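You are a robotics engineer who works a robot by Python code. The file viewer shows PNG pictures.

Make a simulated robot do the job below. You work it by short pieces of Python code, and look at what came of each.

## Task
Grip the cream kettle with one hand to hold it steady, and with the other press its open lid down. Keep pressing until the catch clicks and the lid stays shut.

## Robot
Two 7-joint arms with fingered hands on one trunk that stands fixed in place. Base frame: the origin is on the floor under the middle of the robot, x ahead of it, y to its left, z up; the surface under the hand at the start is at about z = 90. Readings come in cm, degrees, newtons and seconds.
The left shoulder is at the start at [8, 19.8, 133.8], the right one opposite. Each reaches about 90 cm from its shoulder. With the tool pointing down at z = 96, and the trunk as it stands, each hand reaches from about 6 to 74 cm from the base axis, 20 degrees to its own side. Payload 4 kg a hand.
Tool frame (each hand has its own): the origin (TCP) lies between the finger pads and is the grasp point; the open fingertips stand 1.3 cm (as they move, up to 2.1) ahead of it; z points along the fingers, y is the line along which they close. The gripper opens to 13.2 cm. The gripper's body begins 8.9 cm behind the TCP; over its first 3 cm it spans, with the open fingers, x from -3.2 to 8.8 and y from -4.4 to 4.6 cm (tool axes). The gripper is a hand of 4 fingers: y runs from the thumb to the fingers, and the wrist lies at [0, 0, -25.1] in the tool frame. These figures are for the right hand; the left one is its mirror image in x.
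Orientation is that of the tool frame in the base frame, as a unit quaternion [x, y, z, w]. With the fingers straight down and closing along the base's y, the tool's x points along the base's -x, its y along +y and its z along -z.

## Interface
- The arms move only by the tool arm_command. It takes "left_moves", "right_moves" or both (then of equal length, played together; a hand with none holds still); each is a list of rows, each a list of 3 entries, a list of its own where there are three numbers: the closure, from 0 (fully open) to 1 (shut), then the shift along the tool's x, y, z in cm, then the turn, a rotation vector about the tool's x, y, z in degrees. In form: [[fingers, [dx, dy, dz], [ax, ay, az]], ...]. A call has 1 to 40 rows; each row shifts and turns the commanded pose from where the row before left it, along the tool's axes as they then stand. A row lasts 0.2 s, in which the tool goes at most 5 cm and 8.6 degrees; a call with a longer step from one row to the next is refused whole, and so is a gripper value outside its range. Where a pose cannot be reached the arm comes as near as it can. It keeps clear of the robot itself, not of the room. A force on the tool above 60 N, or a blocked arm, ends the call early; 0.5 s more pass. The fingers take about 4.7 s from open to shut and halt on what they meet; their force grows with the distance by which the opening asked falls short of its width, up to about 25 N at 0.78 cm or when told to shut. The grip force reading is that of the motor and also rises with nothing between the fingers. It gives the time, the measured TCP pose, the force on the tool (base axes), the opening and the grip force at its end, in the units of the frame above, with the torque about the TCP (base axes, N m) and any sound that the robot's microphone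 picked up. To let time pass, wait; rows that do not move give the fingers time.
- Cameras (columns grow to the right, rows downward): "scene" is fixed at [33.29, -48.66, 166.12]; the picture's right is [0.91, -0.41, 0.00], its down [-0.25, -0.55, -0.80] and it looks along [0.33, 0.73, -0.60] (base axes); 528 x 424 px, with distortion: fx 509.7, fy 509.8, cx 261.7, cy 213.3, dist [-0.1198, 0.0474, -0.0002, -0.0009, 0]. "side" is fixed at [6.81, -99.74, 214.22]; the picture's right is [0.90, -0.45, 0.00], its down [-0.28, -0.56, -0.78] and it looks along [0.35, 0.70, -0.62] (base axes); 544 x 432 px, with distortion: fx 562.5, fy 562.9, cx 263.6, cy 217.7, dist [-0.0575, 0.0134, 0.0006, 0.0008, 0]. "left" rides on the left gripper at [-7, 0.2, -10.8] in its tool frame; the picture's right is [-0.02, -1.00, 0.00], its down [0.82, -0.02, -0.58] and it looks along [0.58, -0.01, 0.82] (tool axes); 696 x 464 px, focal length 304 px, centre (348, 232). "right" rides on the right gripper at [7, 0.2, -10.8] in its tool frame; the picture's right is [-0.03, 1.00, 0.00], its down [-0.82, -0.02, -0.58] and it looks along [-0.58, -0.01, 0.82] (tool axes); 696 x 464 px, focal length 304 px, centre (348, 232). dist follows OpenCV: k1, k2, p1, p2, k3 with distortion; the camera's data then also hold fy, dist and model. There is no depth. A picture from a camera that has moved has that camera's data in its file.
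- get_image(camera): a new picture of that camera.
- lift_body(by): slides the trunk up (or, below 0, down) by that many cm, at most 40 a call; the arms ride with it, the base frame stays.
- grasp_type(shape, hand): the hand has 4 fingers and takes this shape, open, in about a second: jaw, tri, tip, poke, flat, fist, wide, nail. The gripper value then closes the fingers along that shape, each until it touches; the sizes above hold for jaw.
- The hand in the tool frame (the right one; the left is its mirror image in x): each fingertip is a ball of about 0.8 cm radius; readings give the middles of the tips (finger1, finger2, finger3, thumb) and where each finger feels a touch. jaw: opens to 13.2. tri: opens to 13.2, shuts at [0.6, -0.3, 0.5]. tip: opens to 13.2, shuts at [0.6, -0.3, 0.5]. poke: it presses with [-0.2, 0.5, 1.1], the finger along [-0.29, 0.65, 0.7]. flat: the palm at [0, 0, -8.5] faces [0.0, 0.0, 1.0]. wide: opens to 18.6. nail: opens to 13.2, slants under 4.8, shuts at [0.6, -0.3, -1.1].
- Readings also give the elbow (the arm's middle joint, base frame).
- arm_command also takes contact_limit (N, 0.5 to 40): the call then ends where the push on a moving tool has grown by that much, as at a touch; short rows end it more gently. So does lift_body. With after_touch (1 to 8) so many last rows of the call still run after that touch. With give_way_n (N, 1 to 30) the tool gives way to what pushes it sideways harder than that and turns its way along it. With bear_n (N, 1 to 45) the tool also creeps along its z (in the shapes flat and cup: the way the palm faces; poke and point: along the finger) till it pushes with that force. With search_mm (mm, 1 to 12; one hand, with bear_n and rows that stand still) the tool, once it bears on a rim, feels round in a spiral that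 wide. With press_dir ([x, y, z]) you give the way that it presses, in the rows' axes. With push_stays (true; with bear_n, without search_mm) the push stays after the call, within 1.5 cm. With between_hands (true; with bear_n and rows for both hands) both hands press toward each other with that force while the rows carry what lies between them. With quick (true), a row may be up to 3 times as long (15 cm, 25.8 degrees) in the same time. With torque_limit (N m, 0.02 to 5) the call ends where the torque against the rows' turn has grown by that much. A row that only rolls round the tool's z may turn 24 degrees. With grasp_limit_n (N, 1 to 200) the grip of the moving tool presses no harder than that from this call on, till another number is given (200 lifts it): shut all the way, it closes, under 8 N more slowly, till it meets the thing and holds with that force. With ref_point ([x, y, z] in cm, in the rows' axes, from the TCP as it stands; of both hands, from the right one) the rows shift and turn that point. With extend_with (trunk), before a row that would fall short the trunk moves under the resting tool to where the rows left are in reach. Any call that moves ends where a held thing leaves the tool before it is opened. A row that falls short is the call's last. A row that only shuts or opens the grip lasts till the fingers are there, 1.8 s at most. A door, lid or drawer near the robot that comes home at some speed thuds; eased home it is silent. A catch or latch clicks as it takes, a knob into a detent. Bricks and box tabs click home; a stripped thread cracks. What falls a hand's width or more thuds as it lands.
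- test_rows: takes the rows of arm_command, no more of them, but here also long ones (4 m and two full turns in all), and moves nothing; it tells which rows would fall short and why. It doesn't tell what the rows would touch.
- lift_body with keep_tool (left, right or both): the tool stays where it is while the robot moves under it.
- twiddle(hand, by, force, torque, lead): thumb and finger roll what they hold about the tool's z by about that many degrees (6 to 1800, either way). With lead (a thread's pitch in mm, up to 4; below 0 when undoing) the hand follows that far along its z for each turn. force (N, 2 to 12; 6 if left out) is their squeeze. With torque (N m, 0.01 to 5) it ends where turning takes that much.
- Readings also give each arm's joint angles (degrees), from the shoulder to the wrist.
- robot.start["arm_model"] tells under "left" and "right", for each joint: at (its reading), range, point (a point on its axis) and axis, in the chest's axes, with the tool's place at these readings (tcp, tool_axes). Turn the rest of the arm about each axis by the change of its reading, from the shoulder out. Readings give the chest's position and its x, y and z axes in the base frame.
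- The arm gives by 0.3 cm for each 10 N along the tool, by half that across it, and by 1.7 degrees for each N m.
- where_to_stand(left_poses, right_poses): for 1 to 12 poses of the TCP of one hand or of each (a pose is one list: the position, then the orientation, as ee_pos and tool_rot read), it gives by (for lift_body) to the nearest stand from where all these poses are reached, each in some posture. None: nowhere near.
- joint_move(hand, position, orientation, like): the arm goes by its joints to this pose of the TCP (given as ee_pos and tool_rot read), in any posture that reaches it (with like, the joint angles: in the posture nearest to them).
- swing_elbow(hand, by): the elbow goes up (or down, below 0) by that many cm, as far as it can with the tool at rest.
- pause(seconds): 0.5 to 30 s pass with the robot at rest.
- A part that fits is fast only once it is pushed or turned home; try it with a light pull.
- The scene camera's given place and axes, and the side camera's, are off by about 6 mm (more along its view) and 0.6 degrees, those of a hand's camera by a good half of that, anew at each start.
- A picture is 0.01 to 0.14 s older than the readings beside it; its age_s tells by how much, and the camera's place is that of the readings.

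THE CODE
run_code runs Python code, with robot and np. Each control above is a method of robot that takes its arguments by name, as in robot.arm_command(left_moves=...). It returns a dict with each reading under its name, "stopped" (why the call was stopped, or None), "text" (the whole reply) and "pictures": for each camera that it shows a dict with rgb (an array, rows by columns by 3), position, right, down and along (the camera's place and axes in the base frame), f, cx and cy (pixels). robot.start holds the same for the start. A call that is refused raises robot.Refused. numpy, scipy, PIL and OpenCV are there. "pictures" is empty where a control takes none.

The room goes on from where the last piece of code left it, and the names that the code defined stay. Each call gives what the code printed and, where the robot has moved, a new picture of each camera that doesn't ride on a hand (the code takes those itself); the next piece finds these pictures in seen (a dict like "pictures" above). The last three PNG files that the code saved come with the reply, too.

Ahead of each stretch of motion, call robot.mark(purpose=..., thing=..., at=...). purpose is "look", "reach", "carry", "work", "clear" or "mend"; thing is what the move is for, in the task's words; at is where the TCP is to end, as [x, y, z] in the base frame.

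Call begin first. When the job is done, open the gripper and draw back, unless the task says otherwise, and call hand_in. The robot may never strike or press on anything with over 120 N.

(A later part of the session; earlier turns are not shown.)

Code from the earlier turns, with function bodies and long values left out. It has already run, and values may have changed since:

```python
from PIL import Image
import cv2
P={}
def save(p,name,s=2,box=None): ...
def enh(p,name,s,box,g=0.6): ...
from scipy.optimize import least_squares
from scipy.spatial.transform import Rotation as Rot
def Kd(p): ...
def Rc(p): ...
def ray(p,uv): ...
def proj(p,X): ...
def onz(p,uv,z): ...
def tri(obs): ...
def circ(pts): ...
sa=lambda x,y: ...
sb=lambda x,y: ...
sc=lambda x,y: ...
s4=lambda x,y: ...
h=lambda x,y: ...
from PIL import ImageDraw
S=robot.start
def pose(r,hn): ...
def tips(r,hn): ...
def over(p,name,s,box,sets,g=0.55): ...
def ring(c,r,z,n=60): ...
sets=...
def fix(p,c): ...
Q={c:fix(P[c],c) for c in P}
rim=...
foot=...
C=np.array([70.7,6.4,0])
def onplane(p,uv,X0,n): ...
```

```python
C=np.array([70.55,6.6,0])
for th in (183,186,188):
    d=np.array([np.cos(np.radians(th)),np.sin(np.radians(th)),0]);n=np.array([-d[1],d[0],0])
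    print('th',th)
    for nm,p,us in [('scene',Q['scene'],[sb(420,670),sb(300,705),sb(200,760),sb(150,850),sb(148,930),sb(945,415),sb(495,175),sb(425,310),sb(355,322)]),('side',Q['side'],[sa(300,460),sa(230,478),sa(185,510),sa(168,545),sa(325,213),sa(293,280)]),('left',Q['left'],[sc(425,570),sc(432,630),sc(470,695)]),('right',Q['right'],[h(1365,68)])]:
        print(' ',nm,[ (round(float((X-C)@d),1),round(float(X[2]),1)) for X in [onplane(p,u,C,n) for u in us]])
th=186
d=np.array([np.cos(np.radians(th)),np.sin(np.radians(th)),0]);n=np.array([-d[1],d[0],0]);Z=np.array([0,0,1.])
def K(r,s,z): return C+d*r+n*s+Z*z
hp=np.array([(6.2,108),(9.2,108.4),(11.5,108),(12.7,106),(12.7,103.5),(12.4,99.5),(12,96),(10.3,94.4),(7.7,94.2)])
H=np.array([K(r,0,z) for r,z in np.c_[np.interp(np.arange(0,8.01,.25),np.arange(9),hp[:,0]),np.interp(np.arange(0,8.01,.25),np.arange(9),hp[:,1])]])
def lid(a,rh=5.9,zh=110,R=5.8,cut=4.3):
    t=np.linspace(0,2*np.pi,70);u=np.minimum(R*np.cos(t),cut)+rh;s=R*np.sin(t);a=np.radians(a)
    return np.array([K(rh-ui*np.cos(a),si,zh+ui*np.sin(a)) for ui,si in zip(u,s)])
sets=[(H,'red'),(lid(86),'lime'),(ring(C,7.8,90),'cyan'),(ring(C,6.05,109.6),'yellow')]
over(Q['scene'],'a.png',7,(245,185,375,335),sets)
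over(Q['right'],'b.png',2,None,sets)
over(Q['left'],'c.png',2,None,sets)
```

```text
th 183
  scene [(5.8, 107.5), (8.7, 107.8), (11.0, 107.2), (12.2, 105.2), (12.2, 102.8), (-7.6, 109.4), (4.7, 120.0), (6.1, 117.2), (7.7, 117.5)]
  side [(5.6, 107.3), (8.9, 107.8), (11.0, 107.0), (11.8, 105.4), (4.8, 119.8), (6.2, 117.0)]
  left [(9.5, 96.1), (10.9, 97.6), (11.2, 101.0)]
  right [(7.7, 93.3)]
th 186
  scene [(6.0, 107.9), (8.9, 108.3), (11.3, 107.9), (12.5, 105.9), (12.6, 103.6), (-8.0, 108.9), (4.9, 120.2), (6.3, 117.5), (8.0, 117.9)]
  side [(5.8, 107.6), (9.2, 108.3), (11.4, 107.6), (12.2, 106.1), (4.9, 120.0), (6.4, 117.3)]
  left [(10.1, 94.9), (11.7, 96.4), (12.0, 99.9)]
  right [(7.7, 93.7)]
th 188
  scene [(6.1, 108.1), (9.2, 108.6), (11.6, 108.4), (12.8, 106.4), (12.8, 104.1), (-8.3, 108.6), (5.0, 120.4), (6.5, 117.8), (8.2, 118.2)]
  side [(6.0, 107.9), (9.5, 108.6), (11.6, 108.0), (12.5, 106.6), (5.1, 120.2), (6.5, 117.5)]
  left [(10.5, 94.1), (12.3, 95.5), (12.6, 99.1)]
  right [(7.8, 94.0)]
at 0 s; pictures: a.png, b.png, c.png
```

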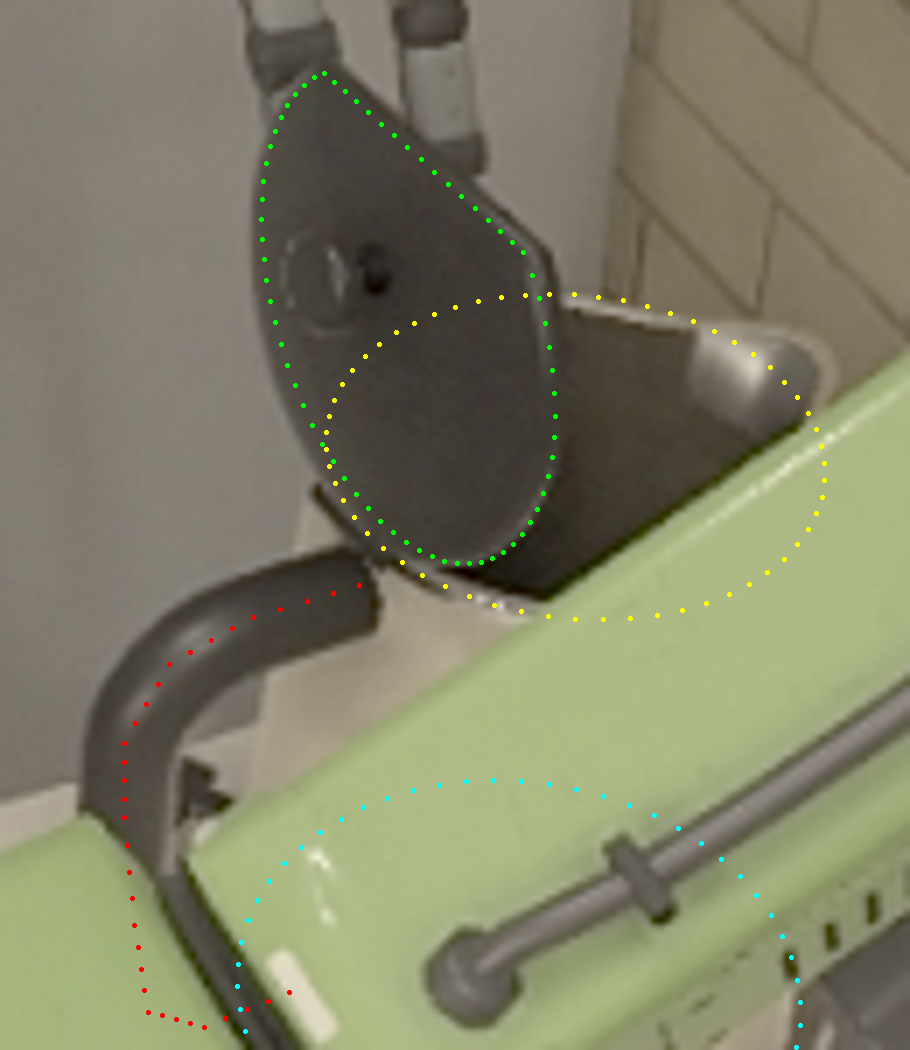

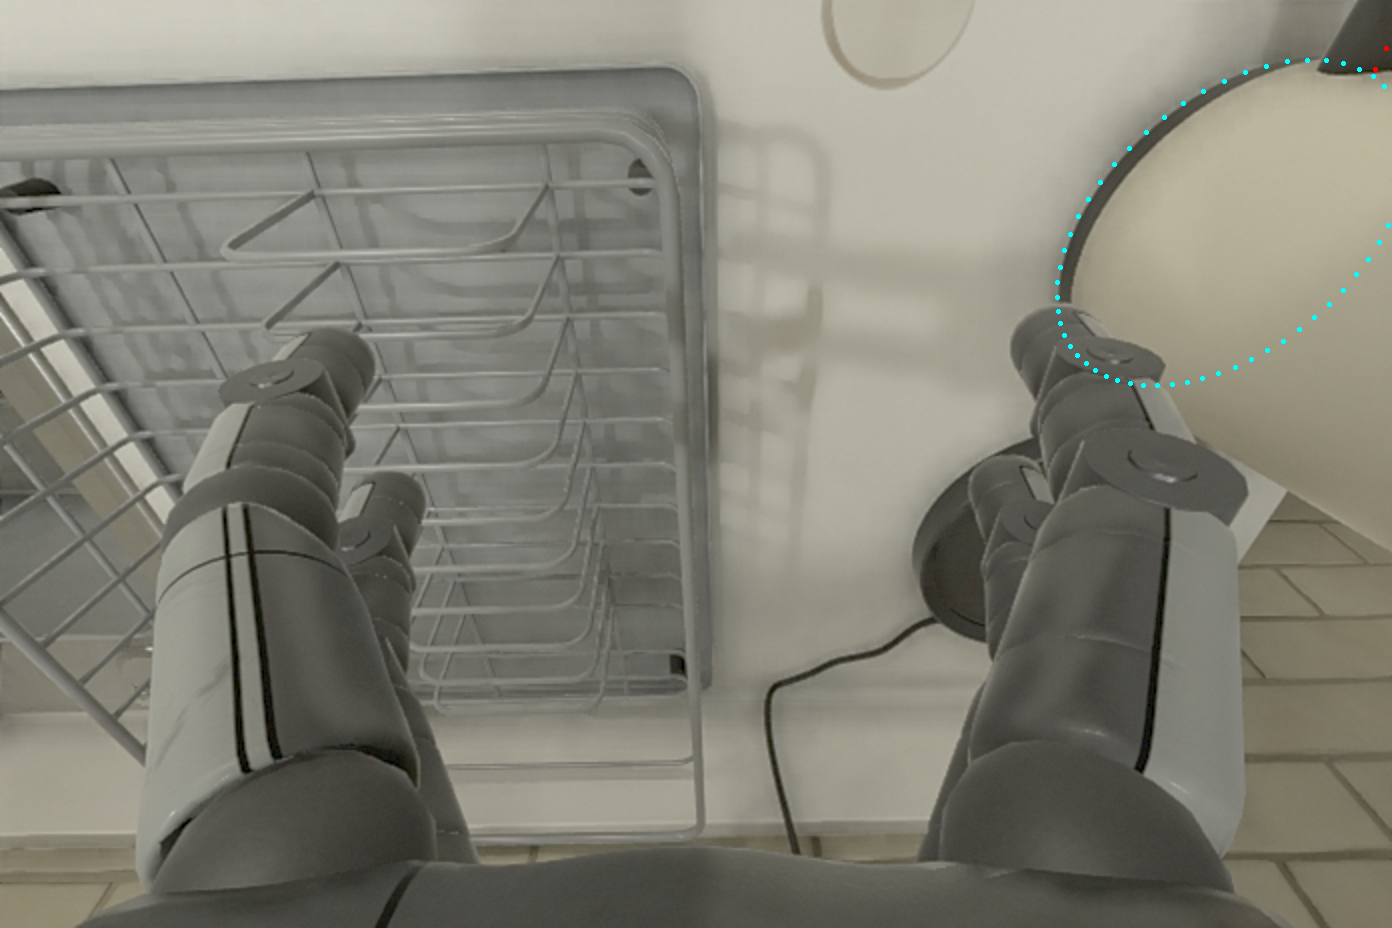

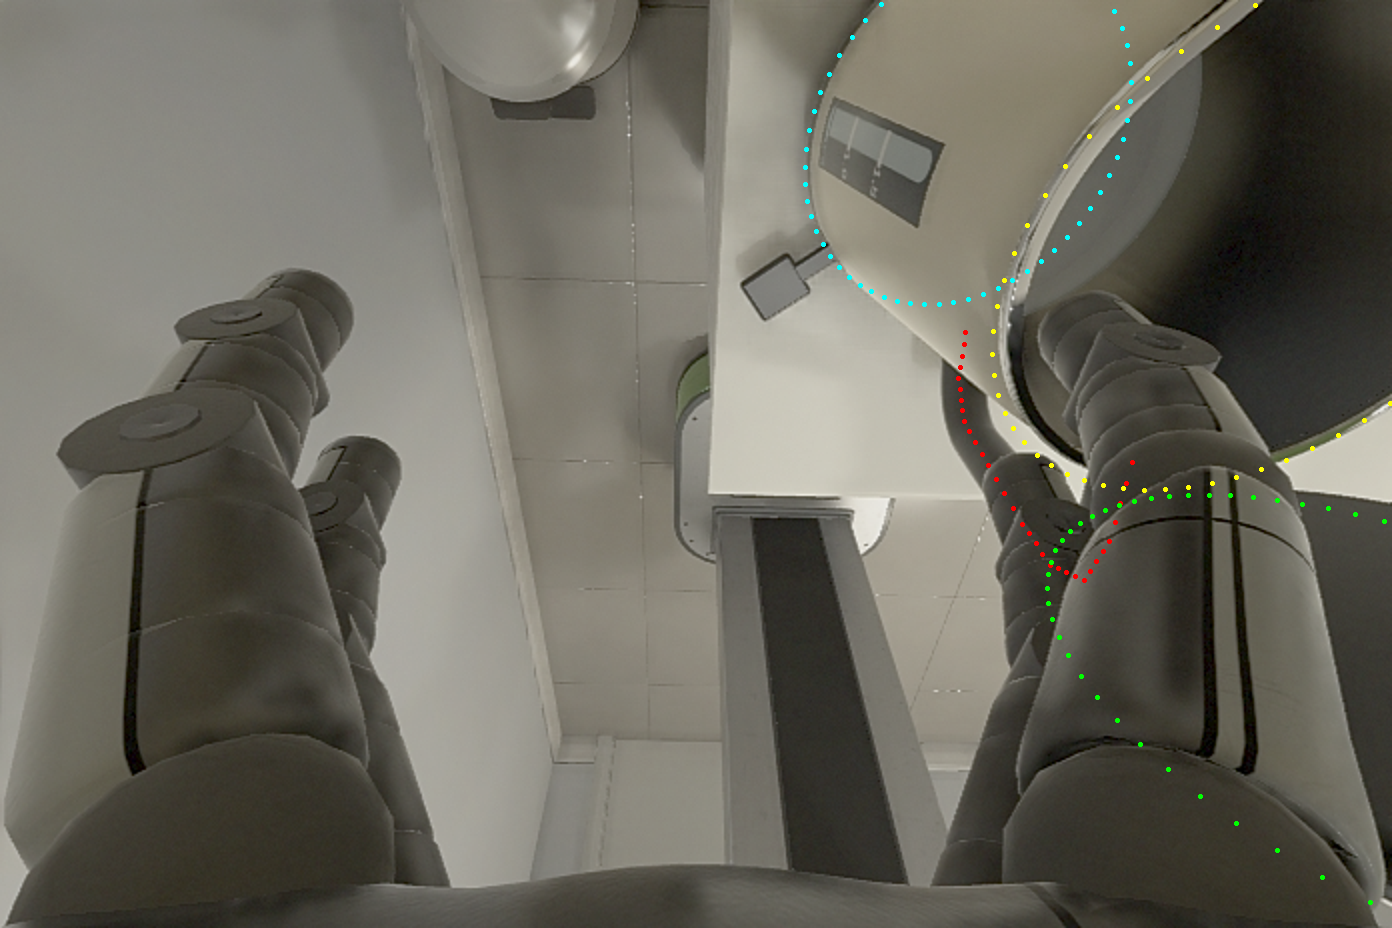

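```python
from scipy.spatial.transform import Slerp
R0=Rot.from_quat([0,1,0,0])
def ori(yaw,fwd):  # fwd: degrees the fingers are swung forward from straight down
    return Rot.from_euler('z',yaw,degrees=True)*Rot.from_euler('y',-fwd,degrees=True)*R0
def rows_from(p,R,poses):
    out=[]
    for g,q,Rq in poses:
        out.append([float(g),R.inv().apply(q-p).tolist(),(R.inv()*Rq).as_rotvec(degrees=True).tolist()]);p,R=q,Rq
    return out
def bez(pts,t):
    pts=[np.array(x,float) for x in pts]
    while len(pts)>1: pts=[a*(1-t)+b*t for a,b in zip(pts[:-1],pts[1:])]
    return pts[0]
def path(pts,Ra,Rb,ga,gb,N):
    sl=Slerp([0,1],Rot.concatenate([Ra,Rb]));o=[]
    for i in range(1,N+1):
        u=i/N;t=0.5*u+0.5*(3*u*u-2*u**3)
        o.append((ga+(gb-ga)*u,bez(pts,t),sl(min(t,1))))
    return o
def mx(rows): return max(np.linalg.norm(r[1]) for r in rows),max(np.linalg.norm(r[2]) for r in rows)
pR,RR=pose(S,'right');pL,RL=pose(S,'left')
for yaw,fwd in [(6,75),(15,75),(15,70),(25,75)]:
    Rg=ori(yaw,fwd);G=K(12.0,0,101.5);pre=G-Rg.apply([0,0,7])
    pr=path([pR,[50,-16,110],pre],RR,Rg,0,0.5,16)+[(0.5,G,Rg)]
    rr=rows_from(pR,RR,pr)
    print(yaw,fwd,pre,mx(rr[:-1]),robot.test_rows(right_moves=rr)['text'])
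Rl=ori(6,0)
Lpre=K(11,0,121)
pl=path([pL,[66,21,123],[58,16,123],Lpre],RL,Rl,0,0.65,16)+[(0.65,K(8,0,119),Rl),(0.65,K(2,0,117),Rl),(0.65,K(-1,0,111.5),Rl)]
print(robot.test_rows(left_moves=rows_from(pL,RL,pl))['text'])
```

```text
6 75 [ 51.89   4.64 103.31] (np.float64(2.4530697632303298), np.float64(5.857457082275432)) every row is in reach
right fingertips at the last pose, as now bent (base frame): [[57.6, 12.8, 100.0], [58.5, 12.9, 103.5], [60.1, -1.8, 103.4], [59.2, -1.9, 99.9]]
15 75 [ 52.08   3.6  103.31] (np.float64(2.350265678202465), np.float64(5.941009429421261)) every row is in reach
right fingertips at the last pose, as now bent (base frame): [[56.5, 12.6, 100.0], [57.4, 12.8, 103.5], [61.2, -1.5, 103.4], [60.3, -1.7, 99.9]]
15 70 [ 52.26   3.64 103.89] (np.float64(2.3334296394806526), np.float64(5.56091839694844)) every row is in reach
right fingertips at the last pose, as now bent (base frame): [[56.3, 12.5, 99.9], [57.5, 12.8, 103.3], [61.4, -1.4, 103.3], [60.2, -1.8, 99.9]]
25 75 [ 52.49   2.49 103.31] (np.float64(2.2364124491733963), np.float64(6.113324344249625)) every row is in reach
right fingertips at the last pose, as now bent (base frame): [[55.3, 12.1, 99.9], [56.1, 12.5, 103.4], [62.4, -0.9, 103.4], [61.5, -1.3, 99.9]]
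left hand would fall short: row 7, 8, 9, 10, 11, 12, 13, 14, 15, 16, 17 (row 7: joint 4, 6 at its end (1 is at the shoulder); short by 0.7 cm and 0.0 degrees; another posture of the arm reaches the last pose; with extend_with the robot looks for a place from which the rows are in reach)
left fingertips at the last pose, as now bent (base frame): [[72.3, 14.2, 111.1], [68.8, 13.8, 111.0], [70.3, -0.9, 111.1], [73.9, -0.5, 111.1]]
at 0 s; pictures: scene, side
```

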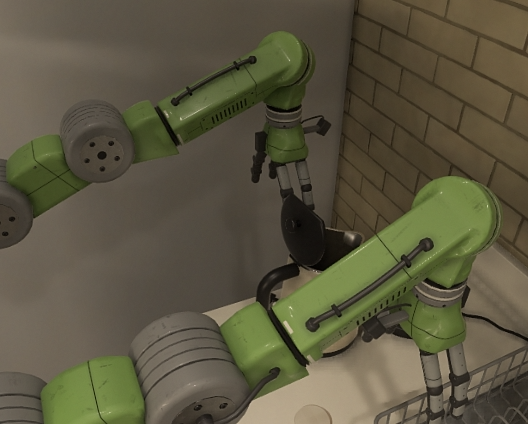

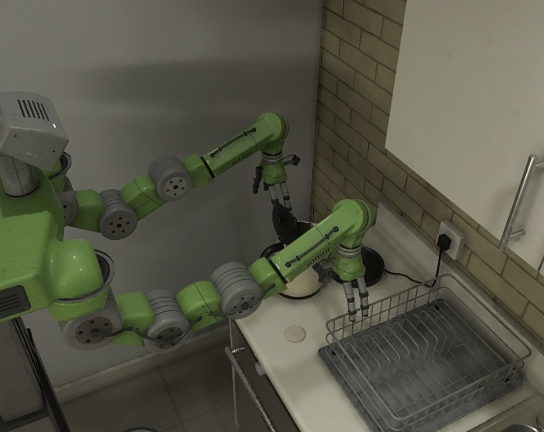

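```python
AM=S['arm_model']
def fk(hn,q,r=S):
    m=AM[hn];Rr=Rot.identity();t=np.zeros(3);pts=[]
    for i in range(7):
        p=np.array(m['point'][i]);a=np.array(m['axis'][i]);pts.append(Rr.apply(p)+t)
        Ri=Rot.from_rotvec(a/np.linalg.norm(a)*np.radians(q[i]-m['at'][i]))
        t=t+Rr.apply(p-Ri.apply(p));Rr=Rr*Ri
    tcp=Rr.apply(m['tcp'])+t;Rt=Rr*Rot.from_matrix(np.array(m['tool_axes']).T)
    Rch=Rot.from_matrix(np.array(r['chest axes']).T);c=np.array(r['chest position'])
    return Rch.apply(tcp)+c,Rch*Rt,Rch.apply(np.array(pts))+c
def ik(hn,q0,p,R,r=S):
    rg=np.array(AM[hn]['range'])
    def f(q):
        a,b,_=fk(hn,q,r);return np.r_[a-p,(b*R.inv()).as_rotvec(degrees=True)*0.5,(q-q0)*0.01]
    s=least_squares(f,np.clip(q0,rg[:,0]+.01,rg[:,1]-.01),bounds=(rg[:,0],rg[:,1]));return s.x,np.linalg.norm(s.fun[:6])
def sim(hn,q,poses,r=S,ev=4):
    q=np.array(q,float)
    for i,(g,p,R) in enumerate(poses):
        q,e=ik(hn,q,p,R,r)
        if i%ev==ev-1 or i==len(poses)-1: print(i,np.round(q),round(e,2),np.round(fk(hn,q,r)[2][[2,3,5]]).tolist())
    return q
Rg=ori(10,75);G=K(12.0,0,101.5);pre=G-Rg.apply([0,0,7])
pr=path([pR,[50,-16,110],pre],RR,Rg,0,0.5,16)
sim('right',S['right_joint angles'],pr+[(0.5,G,Rg)])
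TIP=np.array([-1.8,0,0.5])
def lidpose(a,fwd,u=8.7,off=1.6,rh=5.9,zh=110,yaw=6):
    ar=np.radians(a);c=K(rh-u*np.cos(ar)+off*np.sin(ar),0,zh+u*np.sin(ar)+off*np.cos(ar));R=ori(yaw,fwd)
    return c-R.apply(TIP),R
for f0,f1 in [(25,0),(30,5),(20,-3)]:
    p0,Rl=lidpose(86,f0,off=5.5,u=9.5)
    pl=path([pL,[68,22,122],[57,18,122],p0],RL,Rl,0,0.65,16)
    arc=[(0.65,*lidpose(a,f1+(f0-f1)*a/86)) for a in np.linspace(86,0,14)]
    print(f0,f1,p0,robot.test_rows(left_moves=rows_from(pL,RL,pl+arc),right_moves=rows_from(pR,RR,pr+[(0.5,G,Rg)]*14))['text'])
    sim('left',S['left_joint angles'],pl+arc)
```

```text
3 [ -2.  18.  55.  60. 109. 162.  19.] 0.01 [[13.0, -20.0, 118.0], [30.0, -19.0, 116.0], [55.0, -18.0, 134.0]]
7 [-11.  -3.  39. 109. 126. 137.  43.] 0.01 [[7.0, -20.0, 117.0], [20.0, -18.0, 106.0], [40.0, -14.0, 128.0]]
11 [-31. -15.  19. 126. 135.  88.  82.] 0.01 [[4.0, -22.0, 118.0], [9.0, -20.0, 101.0], [31.0, -7.0, 118.0]]
15 [-45. -12.   8. 119. 119.  61. 115.] 0.01 [[6.0, -22.0, 117.0], [7.0, -21.0, 100.0], [28.0, -0.0, 110.0]]
16 [-38.  -2.   6. 107. 126.  53. 115.] 0.01 [[8.0, -20.0, 117.0], [11.0, -17.0, 100.0], [35.0, 1.0, 108.0]]
25 0 [ 58.05   5.29 119.55] every row is in reach
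left fingertips at the last pose, as now bent (base frame): [[72.3, 14.2, 111.6], [68.8, 13.8, 111.6], [70.3, -0.9, 111.6], [73.9, -0.5, 111.6]]
right fingertips at the last pose, as now bent (base frame): [[57.1, 12.7, 100.0], [58.0, 12.9, 103.4], [60.6, -1.7, 103.4], [59.7, -1.9, 99.9]]
3 [   1.   51.   57.    9.   59. -146.  149.] 0.0 [[21.0, 20.0, 123.0], [36.0, 20.0, 132.0], [65.0, 20.0, 142.0]]
7 [  -2.   32.   84.   11.   61. -150.  157.] 0.01 [[17.0, 19.0, 120.0], [30.0, 19.0, 130.0], [57.0, 18.0, 145.0]]
11 [ -11.   12.   95.   27.   58. -153.  167.] 0.01 [[12.0, 19.0, 117.0], [26.0, 16.0, 126.0], [50.0, 11.0, 144.0]]
15 [ -21.    8.   91.   36.   47. -147.  170.] 0.0 [[10.0, 19.0, 117.0], [25.0, 13.0, 123.0], [47.0, 4.0, 142.0]]
19 [ -17.   31.   71.   25.   47. -141.  164.] 0.0 [[16.0, 17.0, 119.0], [31.0, 13.0, 127.0], [57.0, 5.0, 142.0]]
23 [ -14.   50.   52.   16.   48. -137.  160.] 0.01 [[21.0, 17.0, 123.0], [36.0, 13.0, 130.0], [63.0, 6.0, 142.0]]
27 [ -12.   72.   23.   12.   46. -130.  155.] 0.02 [[24.0, 16.0, 128.0], [40.0, 13.0, 133.0], [69.0, 6.0, 139.0]]
29 [ -11.   89.   -6.   16.   43. -124.  151.] 0.2 [[24.0, 16.0, 134.0], [41.0, 13.0, 135.0], [71.0, 7.0, 137.0]]
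30 5 [ 58.09   5.29 119.39] every row is in reach
left fingertips at the last pose, as now bent (base frame): [[72.3, 14.2, 111.6], [68.8, 13.8, 111.3], [70.3, -0.9, 111.3], [73.9, -0.5, 111.7]]
right fingertips at the last pose, as now bent (base frame): [[57.1, 12.7, 100.0], [58.0, 12.9, 103.4], [60.6, -1.7, 103.4], [59.7, -1.9, 99.9]]
3 [   1.   49.   59.   10.   58. -146.  149.] 0.01 [[21.0, 20.0, 123.0], [36.0, 20.0, 131.0], [64.0, 20.0, 142.0]]
7 [  -2.   28.   85.   15.   59. -150.  156.] 0.01 [[16.0, 19.0, 119.0], [30.0, 19.0, 129.0], [56.0, 18.0, 145.0]]
11 [ -12.    7.   95.   34.   53. -149.  163.] 0.0 [[10.0, 19.0, 117.0], [25.0, 16.0, 124.0], [49.0, 11.0, 144.0]]
15 [ -23.    2.   90.   45.   40. -141.  165.] 0.0 [[9.0, 19.0, 117.0], [24.0, 13.0, 121.0], [46.0, 4.0, 141.0]]
19 [ -18.   25.   74.   31.   41. -136.  160.] 0.0 [[15.0, 18.0, 118.0], [30.0, 13.0, 125.0], [55.0, 5.0, 141.0]]
23 [ -15.   43.   58.   20.   44. -134.  158.] 0.0 [[19.0, 17.0, 121.0], [34.0, 13.0, 128.0], [61.0, 6.0, 141.0]]
27 [ -13.   60.   37.   14.   43. -129.  154.] 0.01 [[22.0, 16.0, 125.0], [38.0, 13.0, 131.0], [67.0, 6.0, 139.0]]
29 [ -12.   69.   24.   12.   42. -125.  152.] 0.01 [[23.0, 16.0, 128.0], [40.0, 13.0, 132.0], [69.0, 6.0, 137.0]]
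20 -3 [ 58.03   5.28 119.71] left hand would fall short: row 29, 30 (row 29: the arm is stretched; short by 0.4 cm and 1.0 degrees; no clear posture reaches the last pose from here; it does with the tool turned by [2.0, -15.0, 0.0] degrees about the base axes; with extend_with the robot looks for a place from which the rows are in reach)
left fingertips at the last pose, as now bent (base frame): [[72.4, 14.2, 111.6], [68.8, 13.8, 111.8], [70.3, -0.9, 111.8], [73.9, -0.5, 111.6]]
right fingertips at the last pose, as now bent (base frame): [[57.1, 12.7, 100.0], [58.0, 12.9, 103.4], [60.6, -1.7, 103.4], [59.7, -1.9, 99.9]]
3 [   1.   52.   56.    8.   59. -147.  150.] 0.0 [[21.0, 20.0, 124.0], [36.0, 20.0, 132.0], [65.0, 20.0, 142.0]]
7 [  -2.   36.   82.    6.   62. -151.  157.] 0.01 [[18.0, 19.0, 120.0], [31.0, 19.0, 131.0], [58.0, 18.0, 145.0]]
11 [ -11.   18.   95.   18.   62. -156.  170.] 0.01 [[13.0, 19.0, 118.0], [27.0, 16.0, 128.0], [52.0, 11.0, 145.0]]
15 [ -20.   14.   94.   24.   51. -149.  172.] 0.0 [[12.0, 18.0, 117.0], [26.0, 13.0, 126.0], [49.0, 4.0, 143.0]]
19 [ -16.   37.   70.   17.   50. -143.  165.] 0.0 [[18.0, 17.0, 120.0], [32.0, 13.0, 129.0], [59.0, 5.0, 143.0]]
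23 [ -13.   57.   47.   11.   50. -138.  161.] 0.01 [[22.0, 16.0, 125.0], [37.0, 13.0, 132.0], [65.0, 6.0, 142.0]]
27 [ -12.   83.    7.   13.   46. -129.  154.] 0.05 [[24.0, 16.0, 132.0], [41.0, 13.0, 136.0], [71.0, 7.0, 139.0]]
29 [ -11.   93.  -12.   19.   46. -126.  152.] 1.12 [[24.0, 16.0, 135.0], [41.0, 13.0, 136.0], [71.0, 7.0, 137.0]]
at 0 s; pictures: scene, side
```

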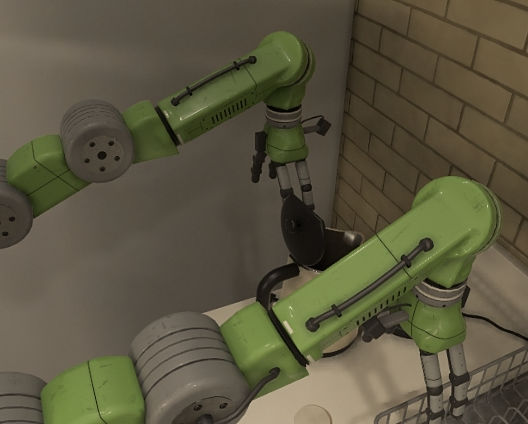

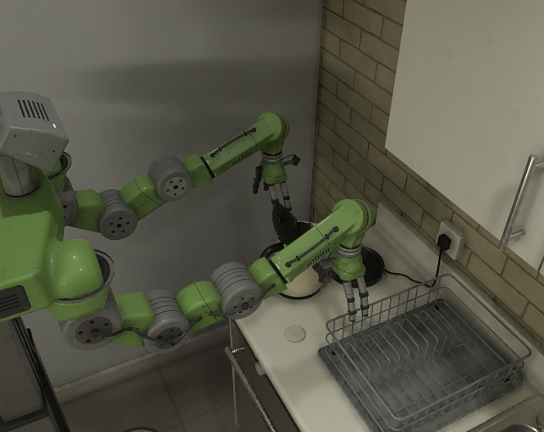

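```python
def ori3(yaw,fwd,side): return Rot.from_euler('z',yaw,degrees=True)*Rot.from_euler('y',-fwd,degrees=True)*Rot.from_euler('x',-side,degrees=True)*R0
TIP=np.array([0.2,0.5,1.1])
def lidpose(a,fwd,side=28,u=8.4,off=1.5,s=-2.8,rh=5.9,zh=110,yaw=6):
    ar=np.radians(a);c=K(rh-u*np.cos(ar)+off*np.sin(ar),s,zh+u*np.sin(ar)+off*np.cos(ar));R=ori3(yaw,fwd,side)
    return c-R.apply(TIP),R
print('n',n)
for f0,f1,sd in [(45,20,28),(40,17,35),(40,20,20)]:
    p0,Rl=lidpose(86,f0,sd,off=4.5)
    pl=path([pL,[64,22,119],[57,17,120],p0],RL,Rl,0,0,16)
    arc=[(0,*lidpose(a,f1+(f0-f1)*a/86,sd)) for a in np.linspace(86,-10,14)]
    print(f0,f1,sd,p0,arc[-1][2].apply([.29,.65,.7]),robot.test_rows(left_moves=rows_from(pL,RL,pl+arc),right_moves=rows_from(pR,RR,pr+[(0.5,G,Rg)]*14))['text'].split('\n')[0])
    sim('left',S['left_joint angles'],pl+arc,ev=8)
print('left wall',onz(P['left'],h(480,280),0))
```

```text
n [ 0.1  -0.99  0.  ]
45 20 28 [ 59.79   8.36 119.69] [-0.03  0.24 -0.97] every row is in reach
7 [   5.   10.   90.   32.   70. -141.  145.] 0.01 [[11.0, 20.0, 117.0], [27.0, 21.0, 124.0], [52.0, 23.0, 141.0]]
15 [  -2.  -17.   85.   70.   58. -111.  133.] 0.0 [[3.0, 20.0, 118.0], [20.0, 19.0, 115.0], [43.0, 18.0, 135.0]]
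23 [   0.   21.   68.   36.   63. -114.  134.] 0.0 [[14.0, 20.0, 118.0], [31.0, 20.0, 121.0], [58.0, 20.0, 136.0]]
29 [   1.   39.   51.   22.   63. -113.  133.] 0.0 [[19.0, 20.0, 121.0], [35.0, 20.0, 124.0], [65.0, 21.0, 132.0]]
40 17 35 [ 59.88   8.52 119.73] [-0.06  0.13 -0.99] every row is in reach
7 [   7.   13.   90.   25.   75. -142.  145.] 0.01 [[12.0, 20.0, 117.0], [27.0, 22.0, 125.0], [53.0, 25.0, 141.0]]
15 [   3.  -14.   89.   60.   70. -113.  132.] 0.0 [[4.0, 19.0, 117.0], [21.0, 20.0, 117.0], [45.0, 21.0, 135.0]]
23 [   4.   25.   67.   29.   72. -114.  132.] 0.0 [[15.0, 20.0, 119.0], [32.0, 21.0, 123.0], [60.0, 23.0, 136.0]]
29 [   4.   43.   48.   17.   71. -112.  130.] 0.0 [[19.0, 20.0, 121.0], [36.0, 22.0, 125.0], [66.0, 24.0, 131.0]]
40 20 20 [ 59.9    8.2  119.74] [-0.05  0.37 -0.93] every row is in reach
7 [   3.   13.   90.   28.   67. -144.  148.] 0.01 [[12.0, 20.0, 117.0], [27.0, 21.0, 125.0], [53.0, 22.0, 142.0]]
15 [  -7.  -12.   89.   63.   52. -119.  142.] 0.0 [[5.0, 20.0, 117.0], [22.0, 18.0, 117.0], [44.0, 15.0, 138.0]]
23 [  -3.   24.   69.   34.   55. -117.  140.] 0.0 [[15.0, 19.0, 118.0], [31.0, 18.0, 123.0], [58.0, 17.0, 138.0]]
29 [  -2.   39.   52.   22.   55. -114.  137.] 0.0 [[19.0, 19.0, 121.0], [35.0, 19.0, 125.0], [65.0, 17.0, 134.0]]
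left wall [32.83 63.37  0.  ]
at 0 s; pictures: scene, side
```

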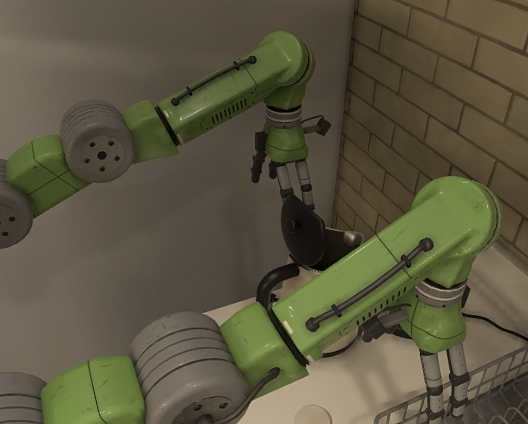

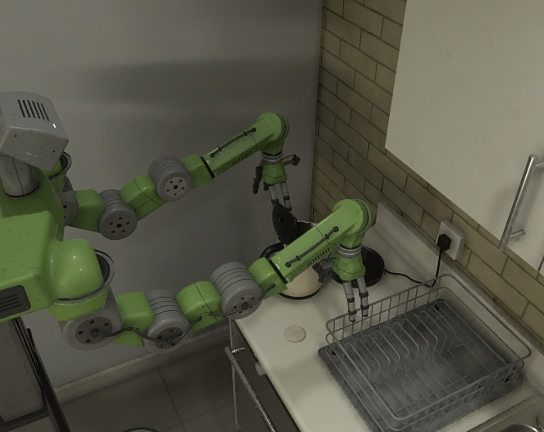

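```python
F0,F1,SD=40,20,28
p0,Rl=lidpose(86,F0,SD,off=5.0)
robot.mark(purpose='reach',thing='open lid of the cream kettle',at=p0.tolist())
r=robot.grasp_type(shape='poke',hand='left');print(r['text'])
def grab():
    return {c:fix(robot.get_image(camera=c)['pictures'][c],c) for c in ['left','right','scene','side']}
Q1=grab()
over(Q1['scene'],'a.png',6,(230,110,380,300),[(tips(r,'left'),'red'),(lid(86),'lime')])
over(Q1['left'],'b.png',2,None,[(tips(r,'left'),'red'),(lid(86),'lime'),(H,'cyan')])
```

```text
time: 1.6
left_ee_pos: [68.11, 19.85, 112.98]
left_tool_rot: [0.0, 1.0, 0.001, -0.001]
left_wrist_force: [0.2, -0.5, 0.1]
left_moment: [0.01, 0.01, 0.01]
left_gripper_width: 0.0
left_gripper_force: 0.0
left_shape: poke
left_fingertips: [[-1.8, 1.3, -2.93], [1.83, 1.05, -3.14], [1.79, -0.97, -3.1], [-0.25, -0.05, 0.53]]
left_joint angles: [0.0, 55.6, 44.9, 10.1, 56.1, -143.0, 146.1]
left_elbow: [37.6, 19.67, 131.07]
right_ee_pos: [68.19, -19.78, 110.2]
right_tool_rot: [0.0, 1.0, -0.001, -0.001]
right_wrist_force: [0.0, 1.2, 0.3]
right_moment: [0.0, 0.02, 0.01]
right_gripper_width: 13.21
right_gripper_force: 0.1
right_shape: jaw
right_fingertips: [[1.79, 7.4, 0.5], [-1.74, 7.42, 0.48], [-1.79, -7.4, 0.5], [1.75, -7.41, 0.53]]
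right_joint angles: [0.0, 54.1, 28.7, 33.5, 112.0, 157.2, 22.0]
right_elbow: [38.7, -19.72, 125.69]
trunk travel left (down, up): [-74.8, 9.2]
chest position: [0.58, -0.13, 133.75]
chest axes: [[1.0, 0.0, -0.0041], [0.0, 1.0, 0.0], [0.0041, 0.0, 1.0]]
at 2 s; pictures: scene, side, a.png, b.png
```

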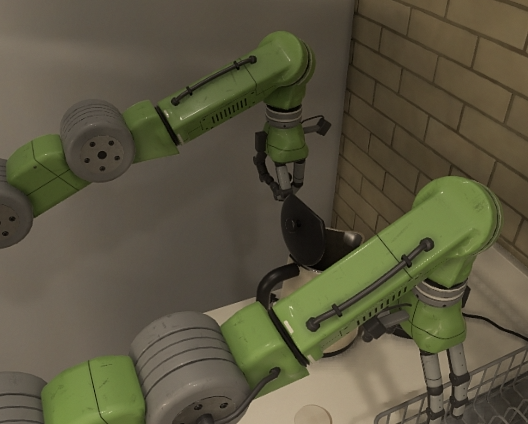

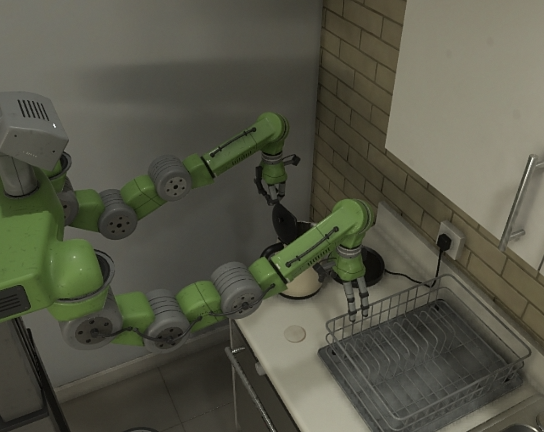

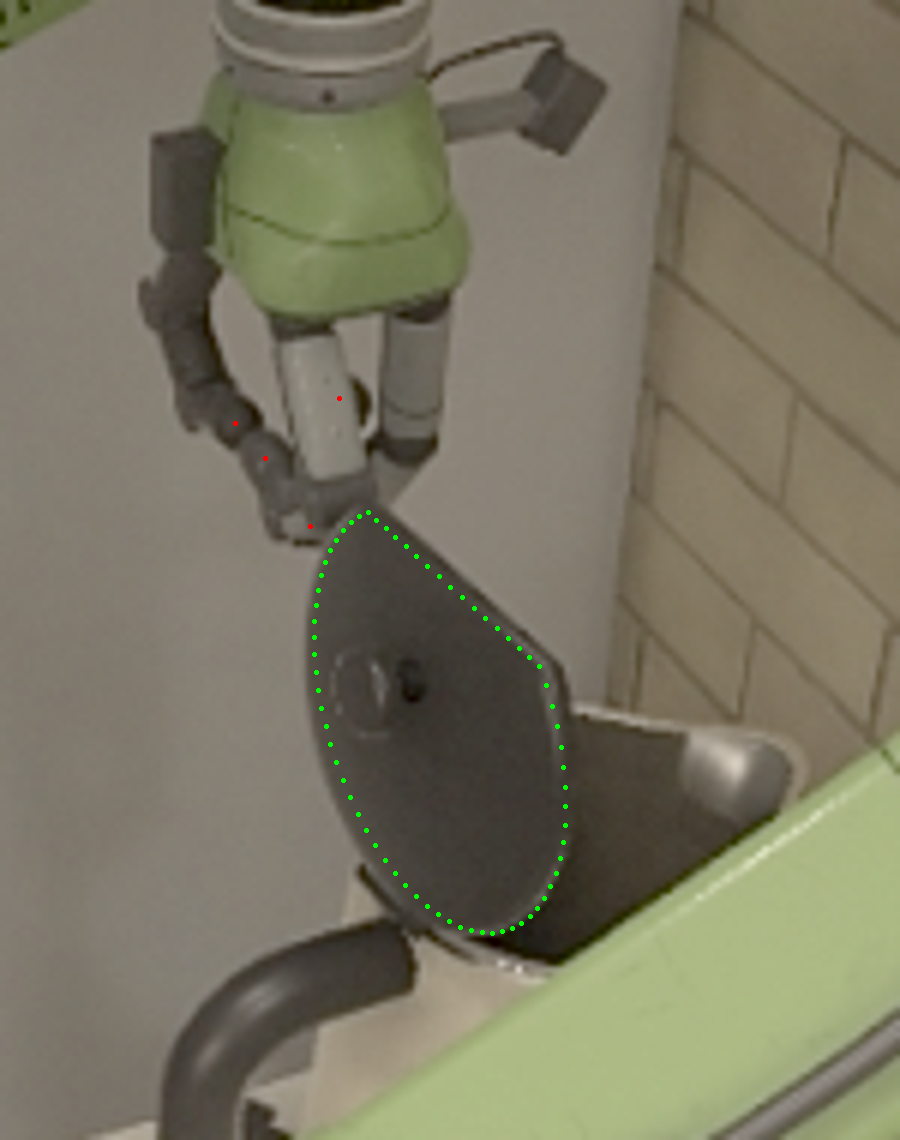

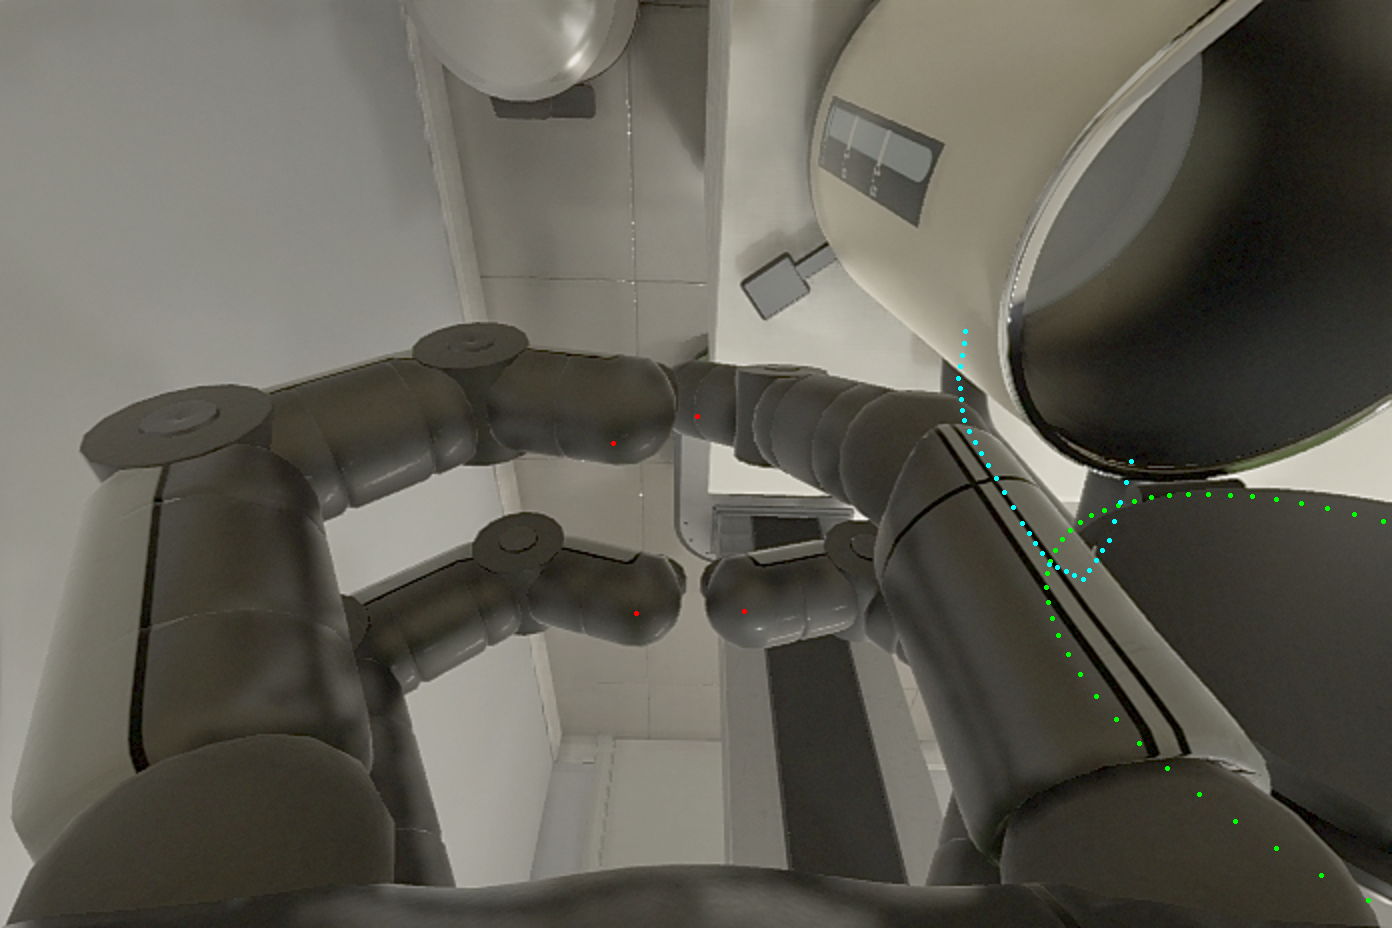

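```python
TIP=np.array([-0.1,0.1,0.65])
def seg(a,b,n=5): return np.linspace(a,b,n)
POKE=np.vstack([seg(TIP,[-1.8,-4.5,-3.8]),seg([-1.8,-4.5,-3.8],[-1.8,-3.5,-9])]+[seg(a,b) for x,sg in [(-1.8,1),(1.8,1),(1.8,-1)] for a,b in [([x,sg*1.1,-3],[x,sg*5.8,-4.8]),([x,sg*5.8,-4.8],[x,sg*3.5,-9])]]+[[[-8,0,-10]]])
def jawpts(g):
    w=7.4-6.6*g
    return np.vstack([seg([x,sg*w,.5],[x,sg*max(w,4.5),-4.5]) for x in(-1.8,1.8) for sg in(-1,1)]+[seg([x,sg*max(w,4.5),-4.5],[x,sg*3.5,-9]) for x in(-1.8,1.8) for sg in(-1,1)]+[[[8,0,-10]]])
OBS=np.vstack([lid(86),H,[K(8,0,117.9)]]+[ring(C,7.8-1.75*(z-90)/19.6,z) for z in np.linspace(90,109.6,12)])
from scipy.spatial.distance import cdist
pL,RL=pose(r,'left');pR,RR=pose(r,'right')
F0,F1,SD=35,17,25
p0,Rl=lidpose(86,F0,SD,off=5.5,s=-3.2)
N=18
pl=path([pL,[63,22,117],[56,18,120],p0],RL,Rl,0,0,N)
Rg=ori(8,75);G=K(12.0,0,101.5);pre=G-Rg.apply([0,0,6.5])
pr=path([pR,[51,-15,109],pre],RR,Rg,0,0.5,N)
cl=[cdist(p+R.apply(POKE),OBS).min() for g,p,R in pl];cr=[cdist(p+R.apply(jawpts(g)),OBS).min() for g,p,R in pr]
print(np.array(cl),np.array(cr))
rl,rr=rows_from(pL,RL,pl),rows_from(pR,RR,pr)
t=robot.test_rows(left_moves=rl,right_moves=rr)['text'];print(t,mx(rl),mx(rr))
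if t.startswith('every') and min(cl)>2.2 and min(cr)>3.5:
    robot.mark(purpose='reach',thing='handle of the cream kettle (right hand), its open lid (left hand)',at=G.tolist())
    r=robot.arm_command(left_moves=rl,right_moves=rr);print(r['text'])
    cmdL=pl[-1][1:];cmdR=pr[-1][1:]
    Q2=grab()
    sets=[(H,'red'),(lid(86),'lime'),(ring(C,7.8,90),'cyan'),(ring(C,6.05,109.6),'yellow')]
    over(Q2['scene'],'a.png',4,(130,130,390,400),sets)
    over(Q2['right'],'b.png',2,None,sets)
    over(Q2['left'],'c.png',2,None,sets)
```

```text
[3.01 3.22 3.68 4.37 5.24 5.45 5.79 6.26 6.73 7.01 7.07 6.88 6.55 6.23
 5.98 5.82 5.15 4.34] [12.57 12.36 11.9  11.59 11.47 11.46 11.46 11.41 11.06  9.69  8.3   7.02
  5.95  5.24  5.01  5.22  5.67  6.17]
every row is in reach
left fingertips at the last pose, as now bent (base frame): [[58.8, 11.1, 122.0], [55.7, 10.6, 120.1], [55.4, 8.8, 120.8], [59.2, 8.6, 118.9]]
right fingertips at the last pose, as now bent (base frame): [[51.2, 11.9, 101.6], [52.1, 12.0, 105.1], [54.1, -2.7, 105.1], [53.2, -2.8, 101.6]] (np.float64(1.2564605763950272), np.float64(2.927923749947429)) (np.float64(2.1133832030130626), np.float64(5.229063757661166))
time: 6.5
left_ee_pos: [58.85, 8.6, 119.17]
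left_tool_rot: [0.016, 0.933, -0.188, 0.306]
left_wrist_force: [0.4, 0.2, 0.5]
left_moment: [-0.01, 0.01, 0.0]
left_gripper_width: 0.0
left_gripper_force: 0.0
left_shape: poke
left_fingertips: [[-1.81, 1.07, -3.31], [1.77, 1.05, -3.33], [1.76, -1.1, -3.32], [-0.03, -0.06, 0.43]]
left_joint angles: [-3.2, -7.2, 82.1, 67.5, 66.8, -130.0, 149.6]
left_elbow: [23.0, 18.89, 116.04]
right_ee_pos: [52.36, 4.5, 103.49]
right_tool_rot: [-0.053, 0.79, 0.044, 0.609]
right_wrist_force: [-0.2, -0.4, -0.5]
right_moment: [0.02, 0.01, 0.0]
right_gripper_width: 6.49
right_gripper_force: 0.0
right_shape: jaw
right_fingertips: [[1.78, 3.98, 0.52], [-1.84, 3.97, 0.49], [-1.82, -4.01, 0.51], [1.85, -4.08, 0.49]]
right_joint angles: [-46.1, -11.4, 9.6, 117.0, 115.4, 63.9, 116.3]
right_elbow: [7.75, -19.59, 100.38]
left joints allow a turn about the tool's z of: [350.0, -30.0]
right joints allow a turn about the tool's z of: [50.0, -320.0]
trunk travel left (down, up): [-74.8, 9.2]
chest position: [0.11, 0.02, 133.57]
chest axes: [[1.0, 0.0, -0.0015], [0.0, 1.0, -0.0003], [0.0015, 0.0003, 1.0]]
at 7 s; pictures: scene, side, a.png, b.png, c.png
```

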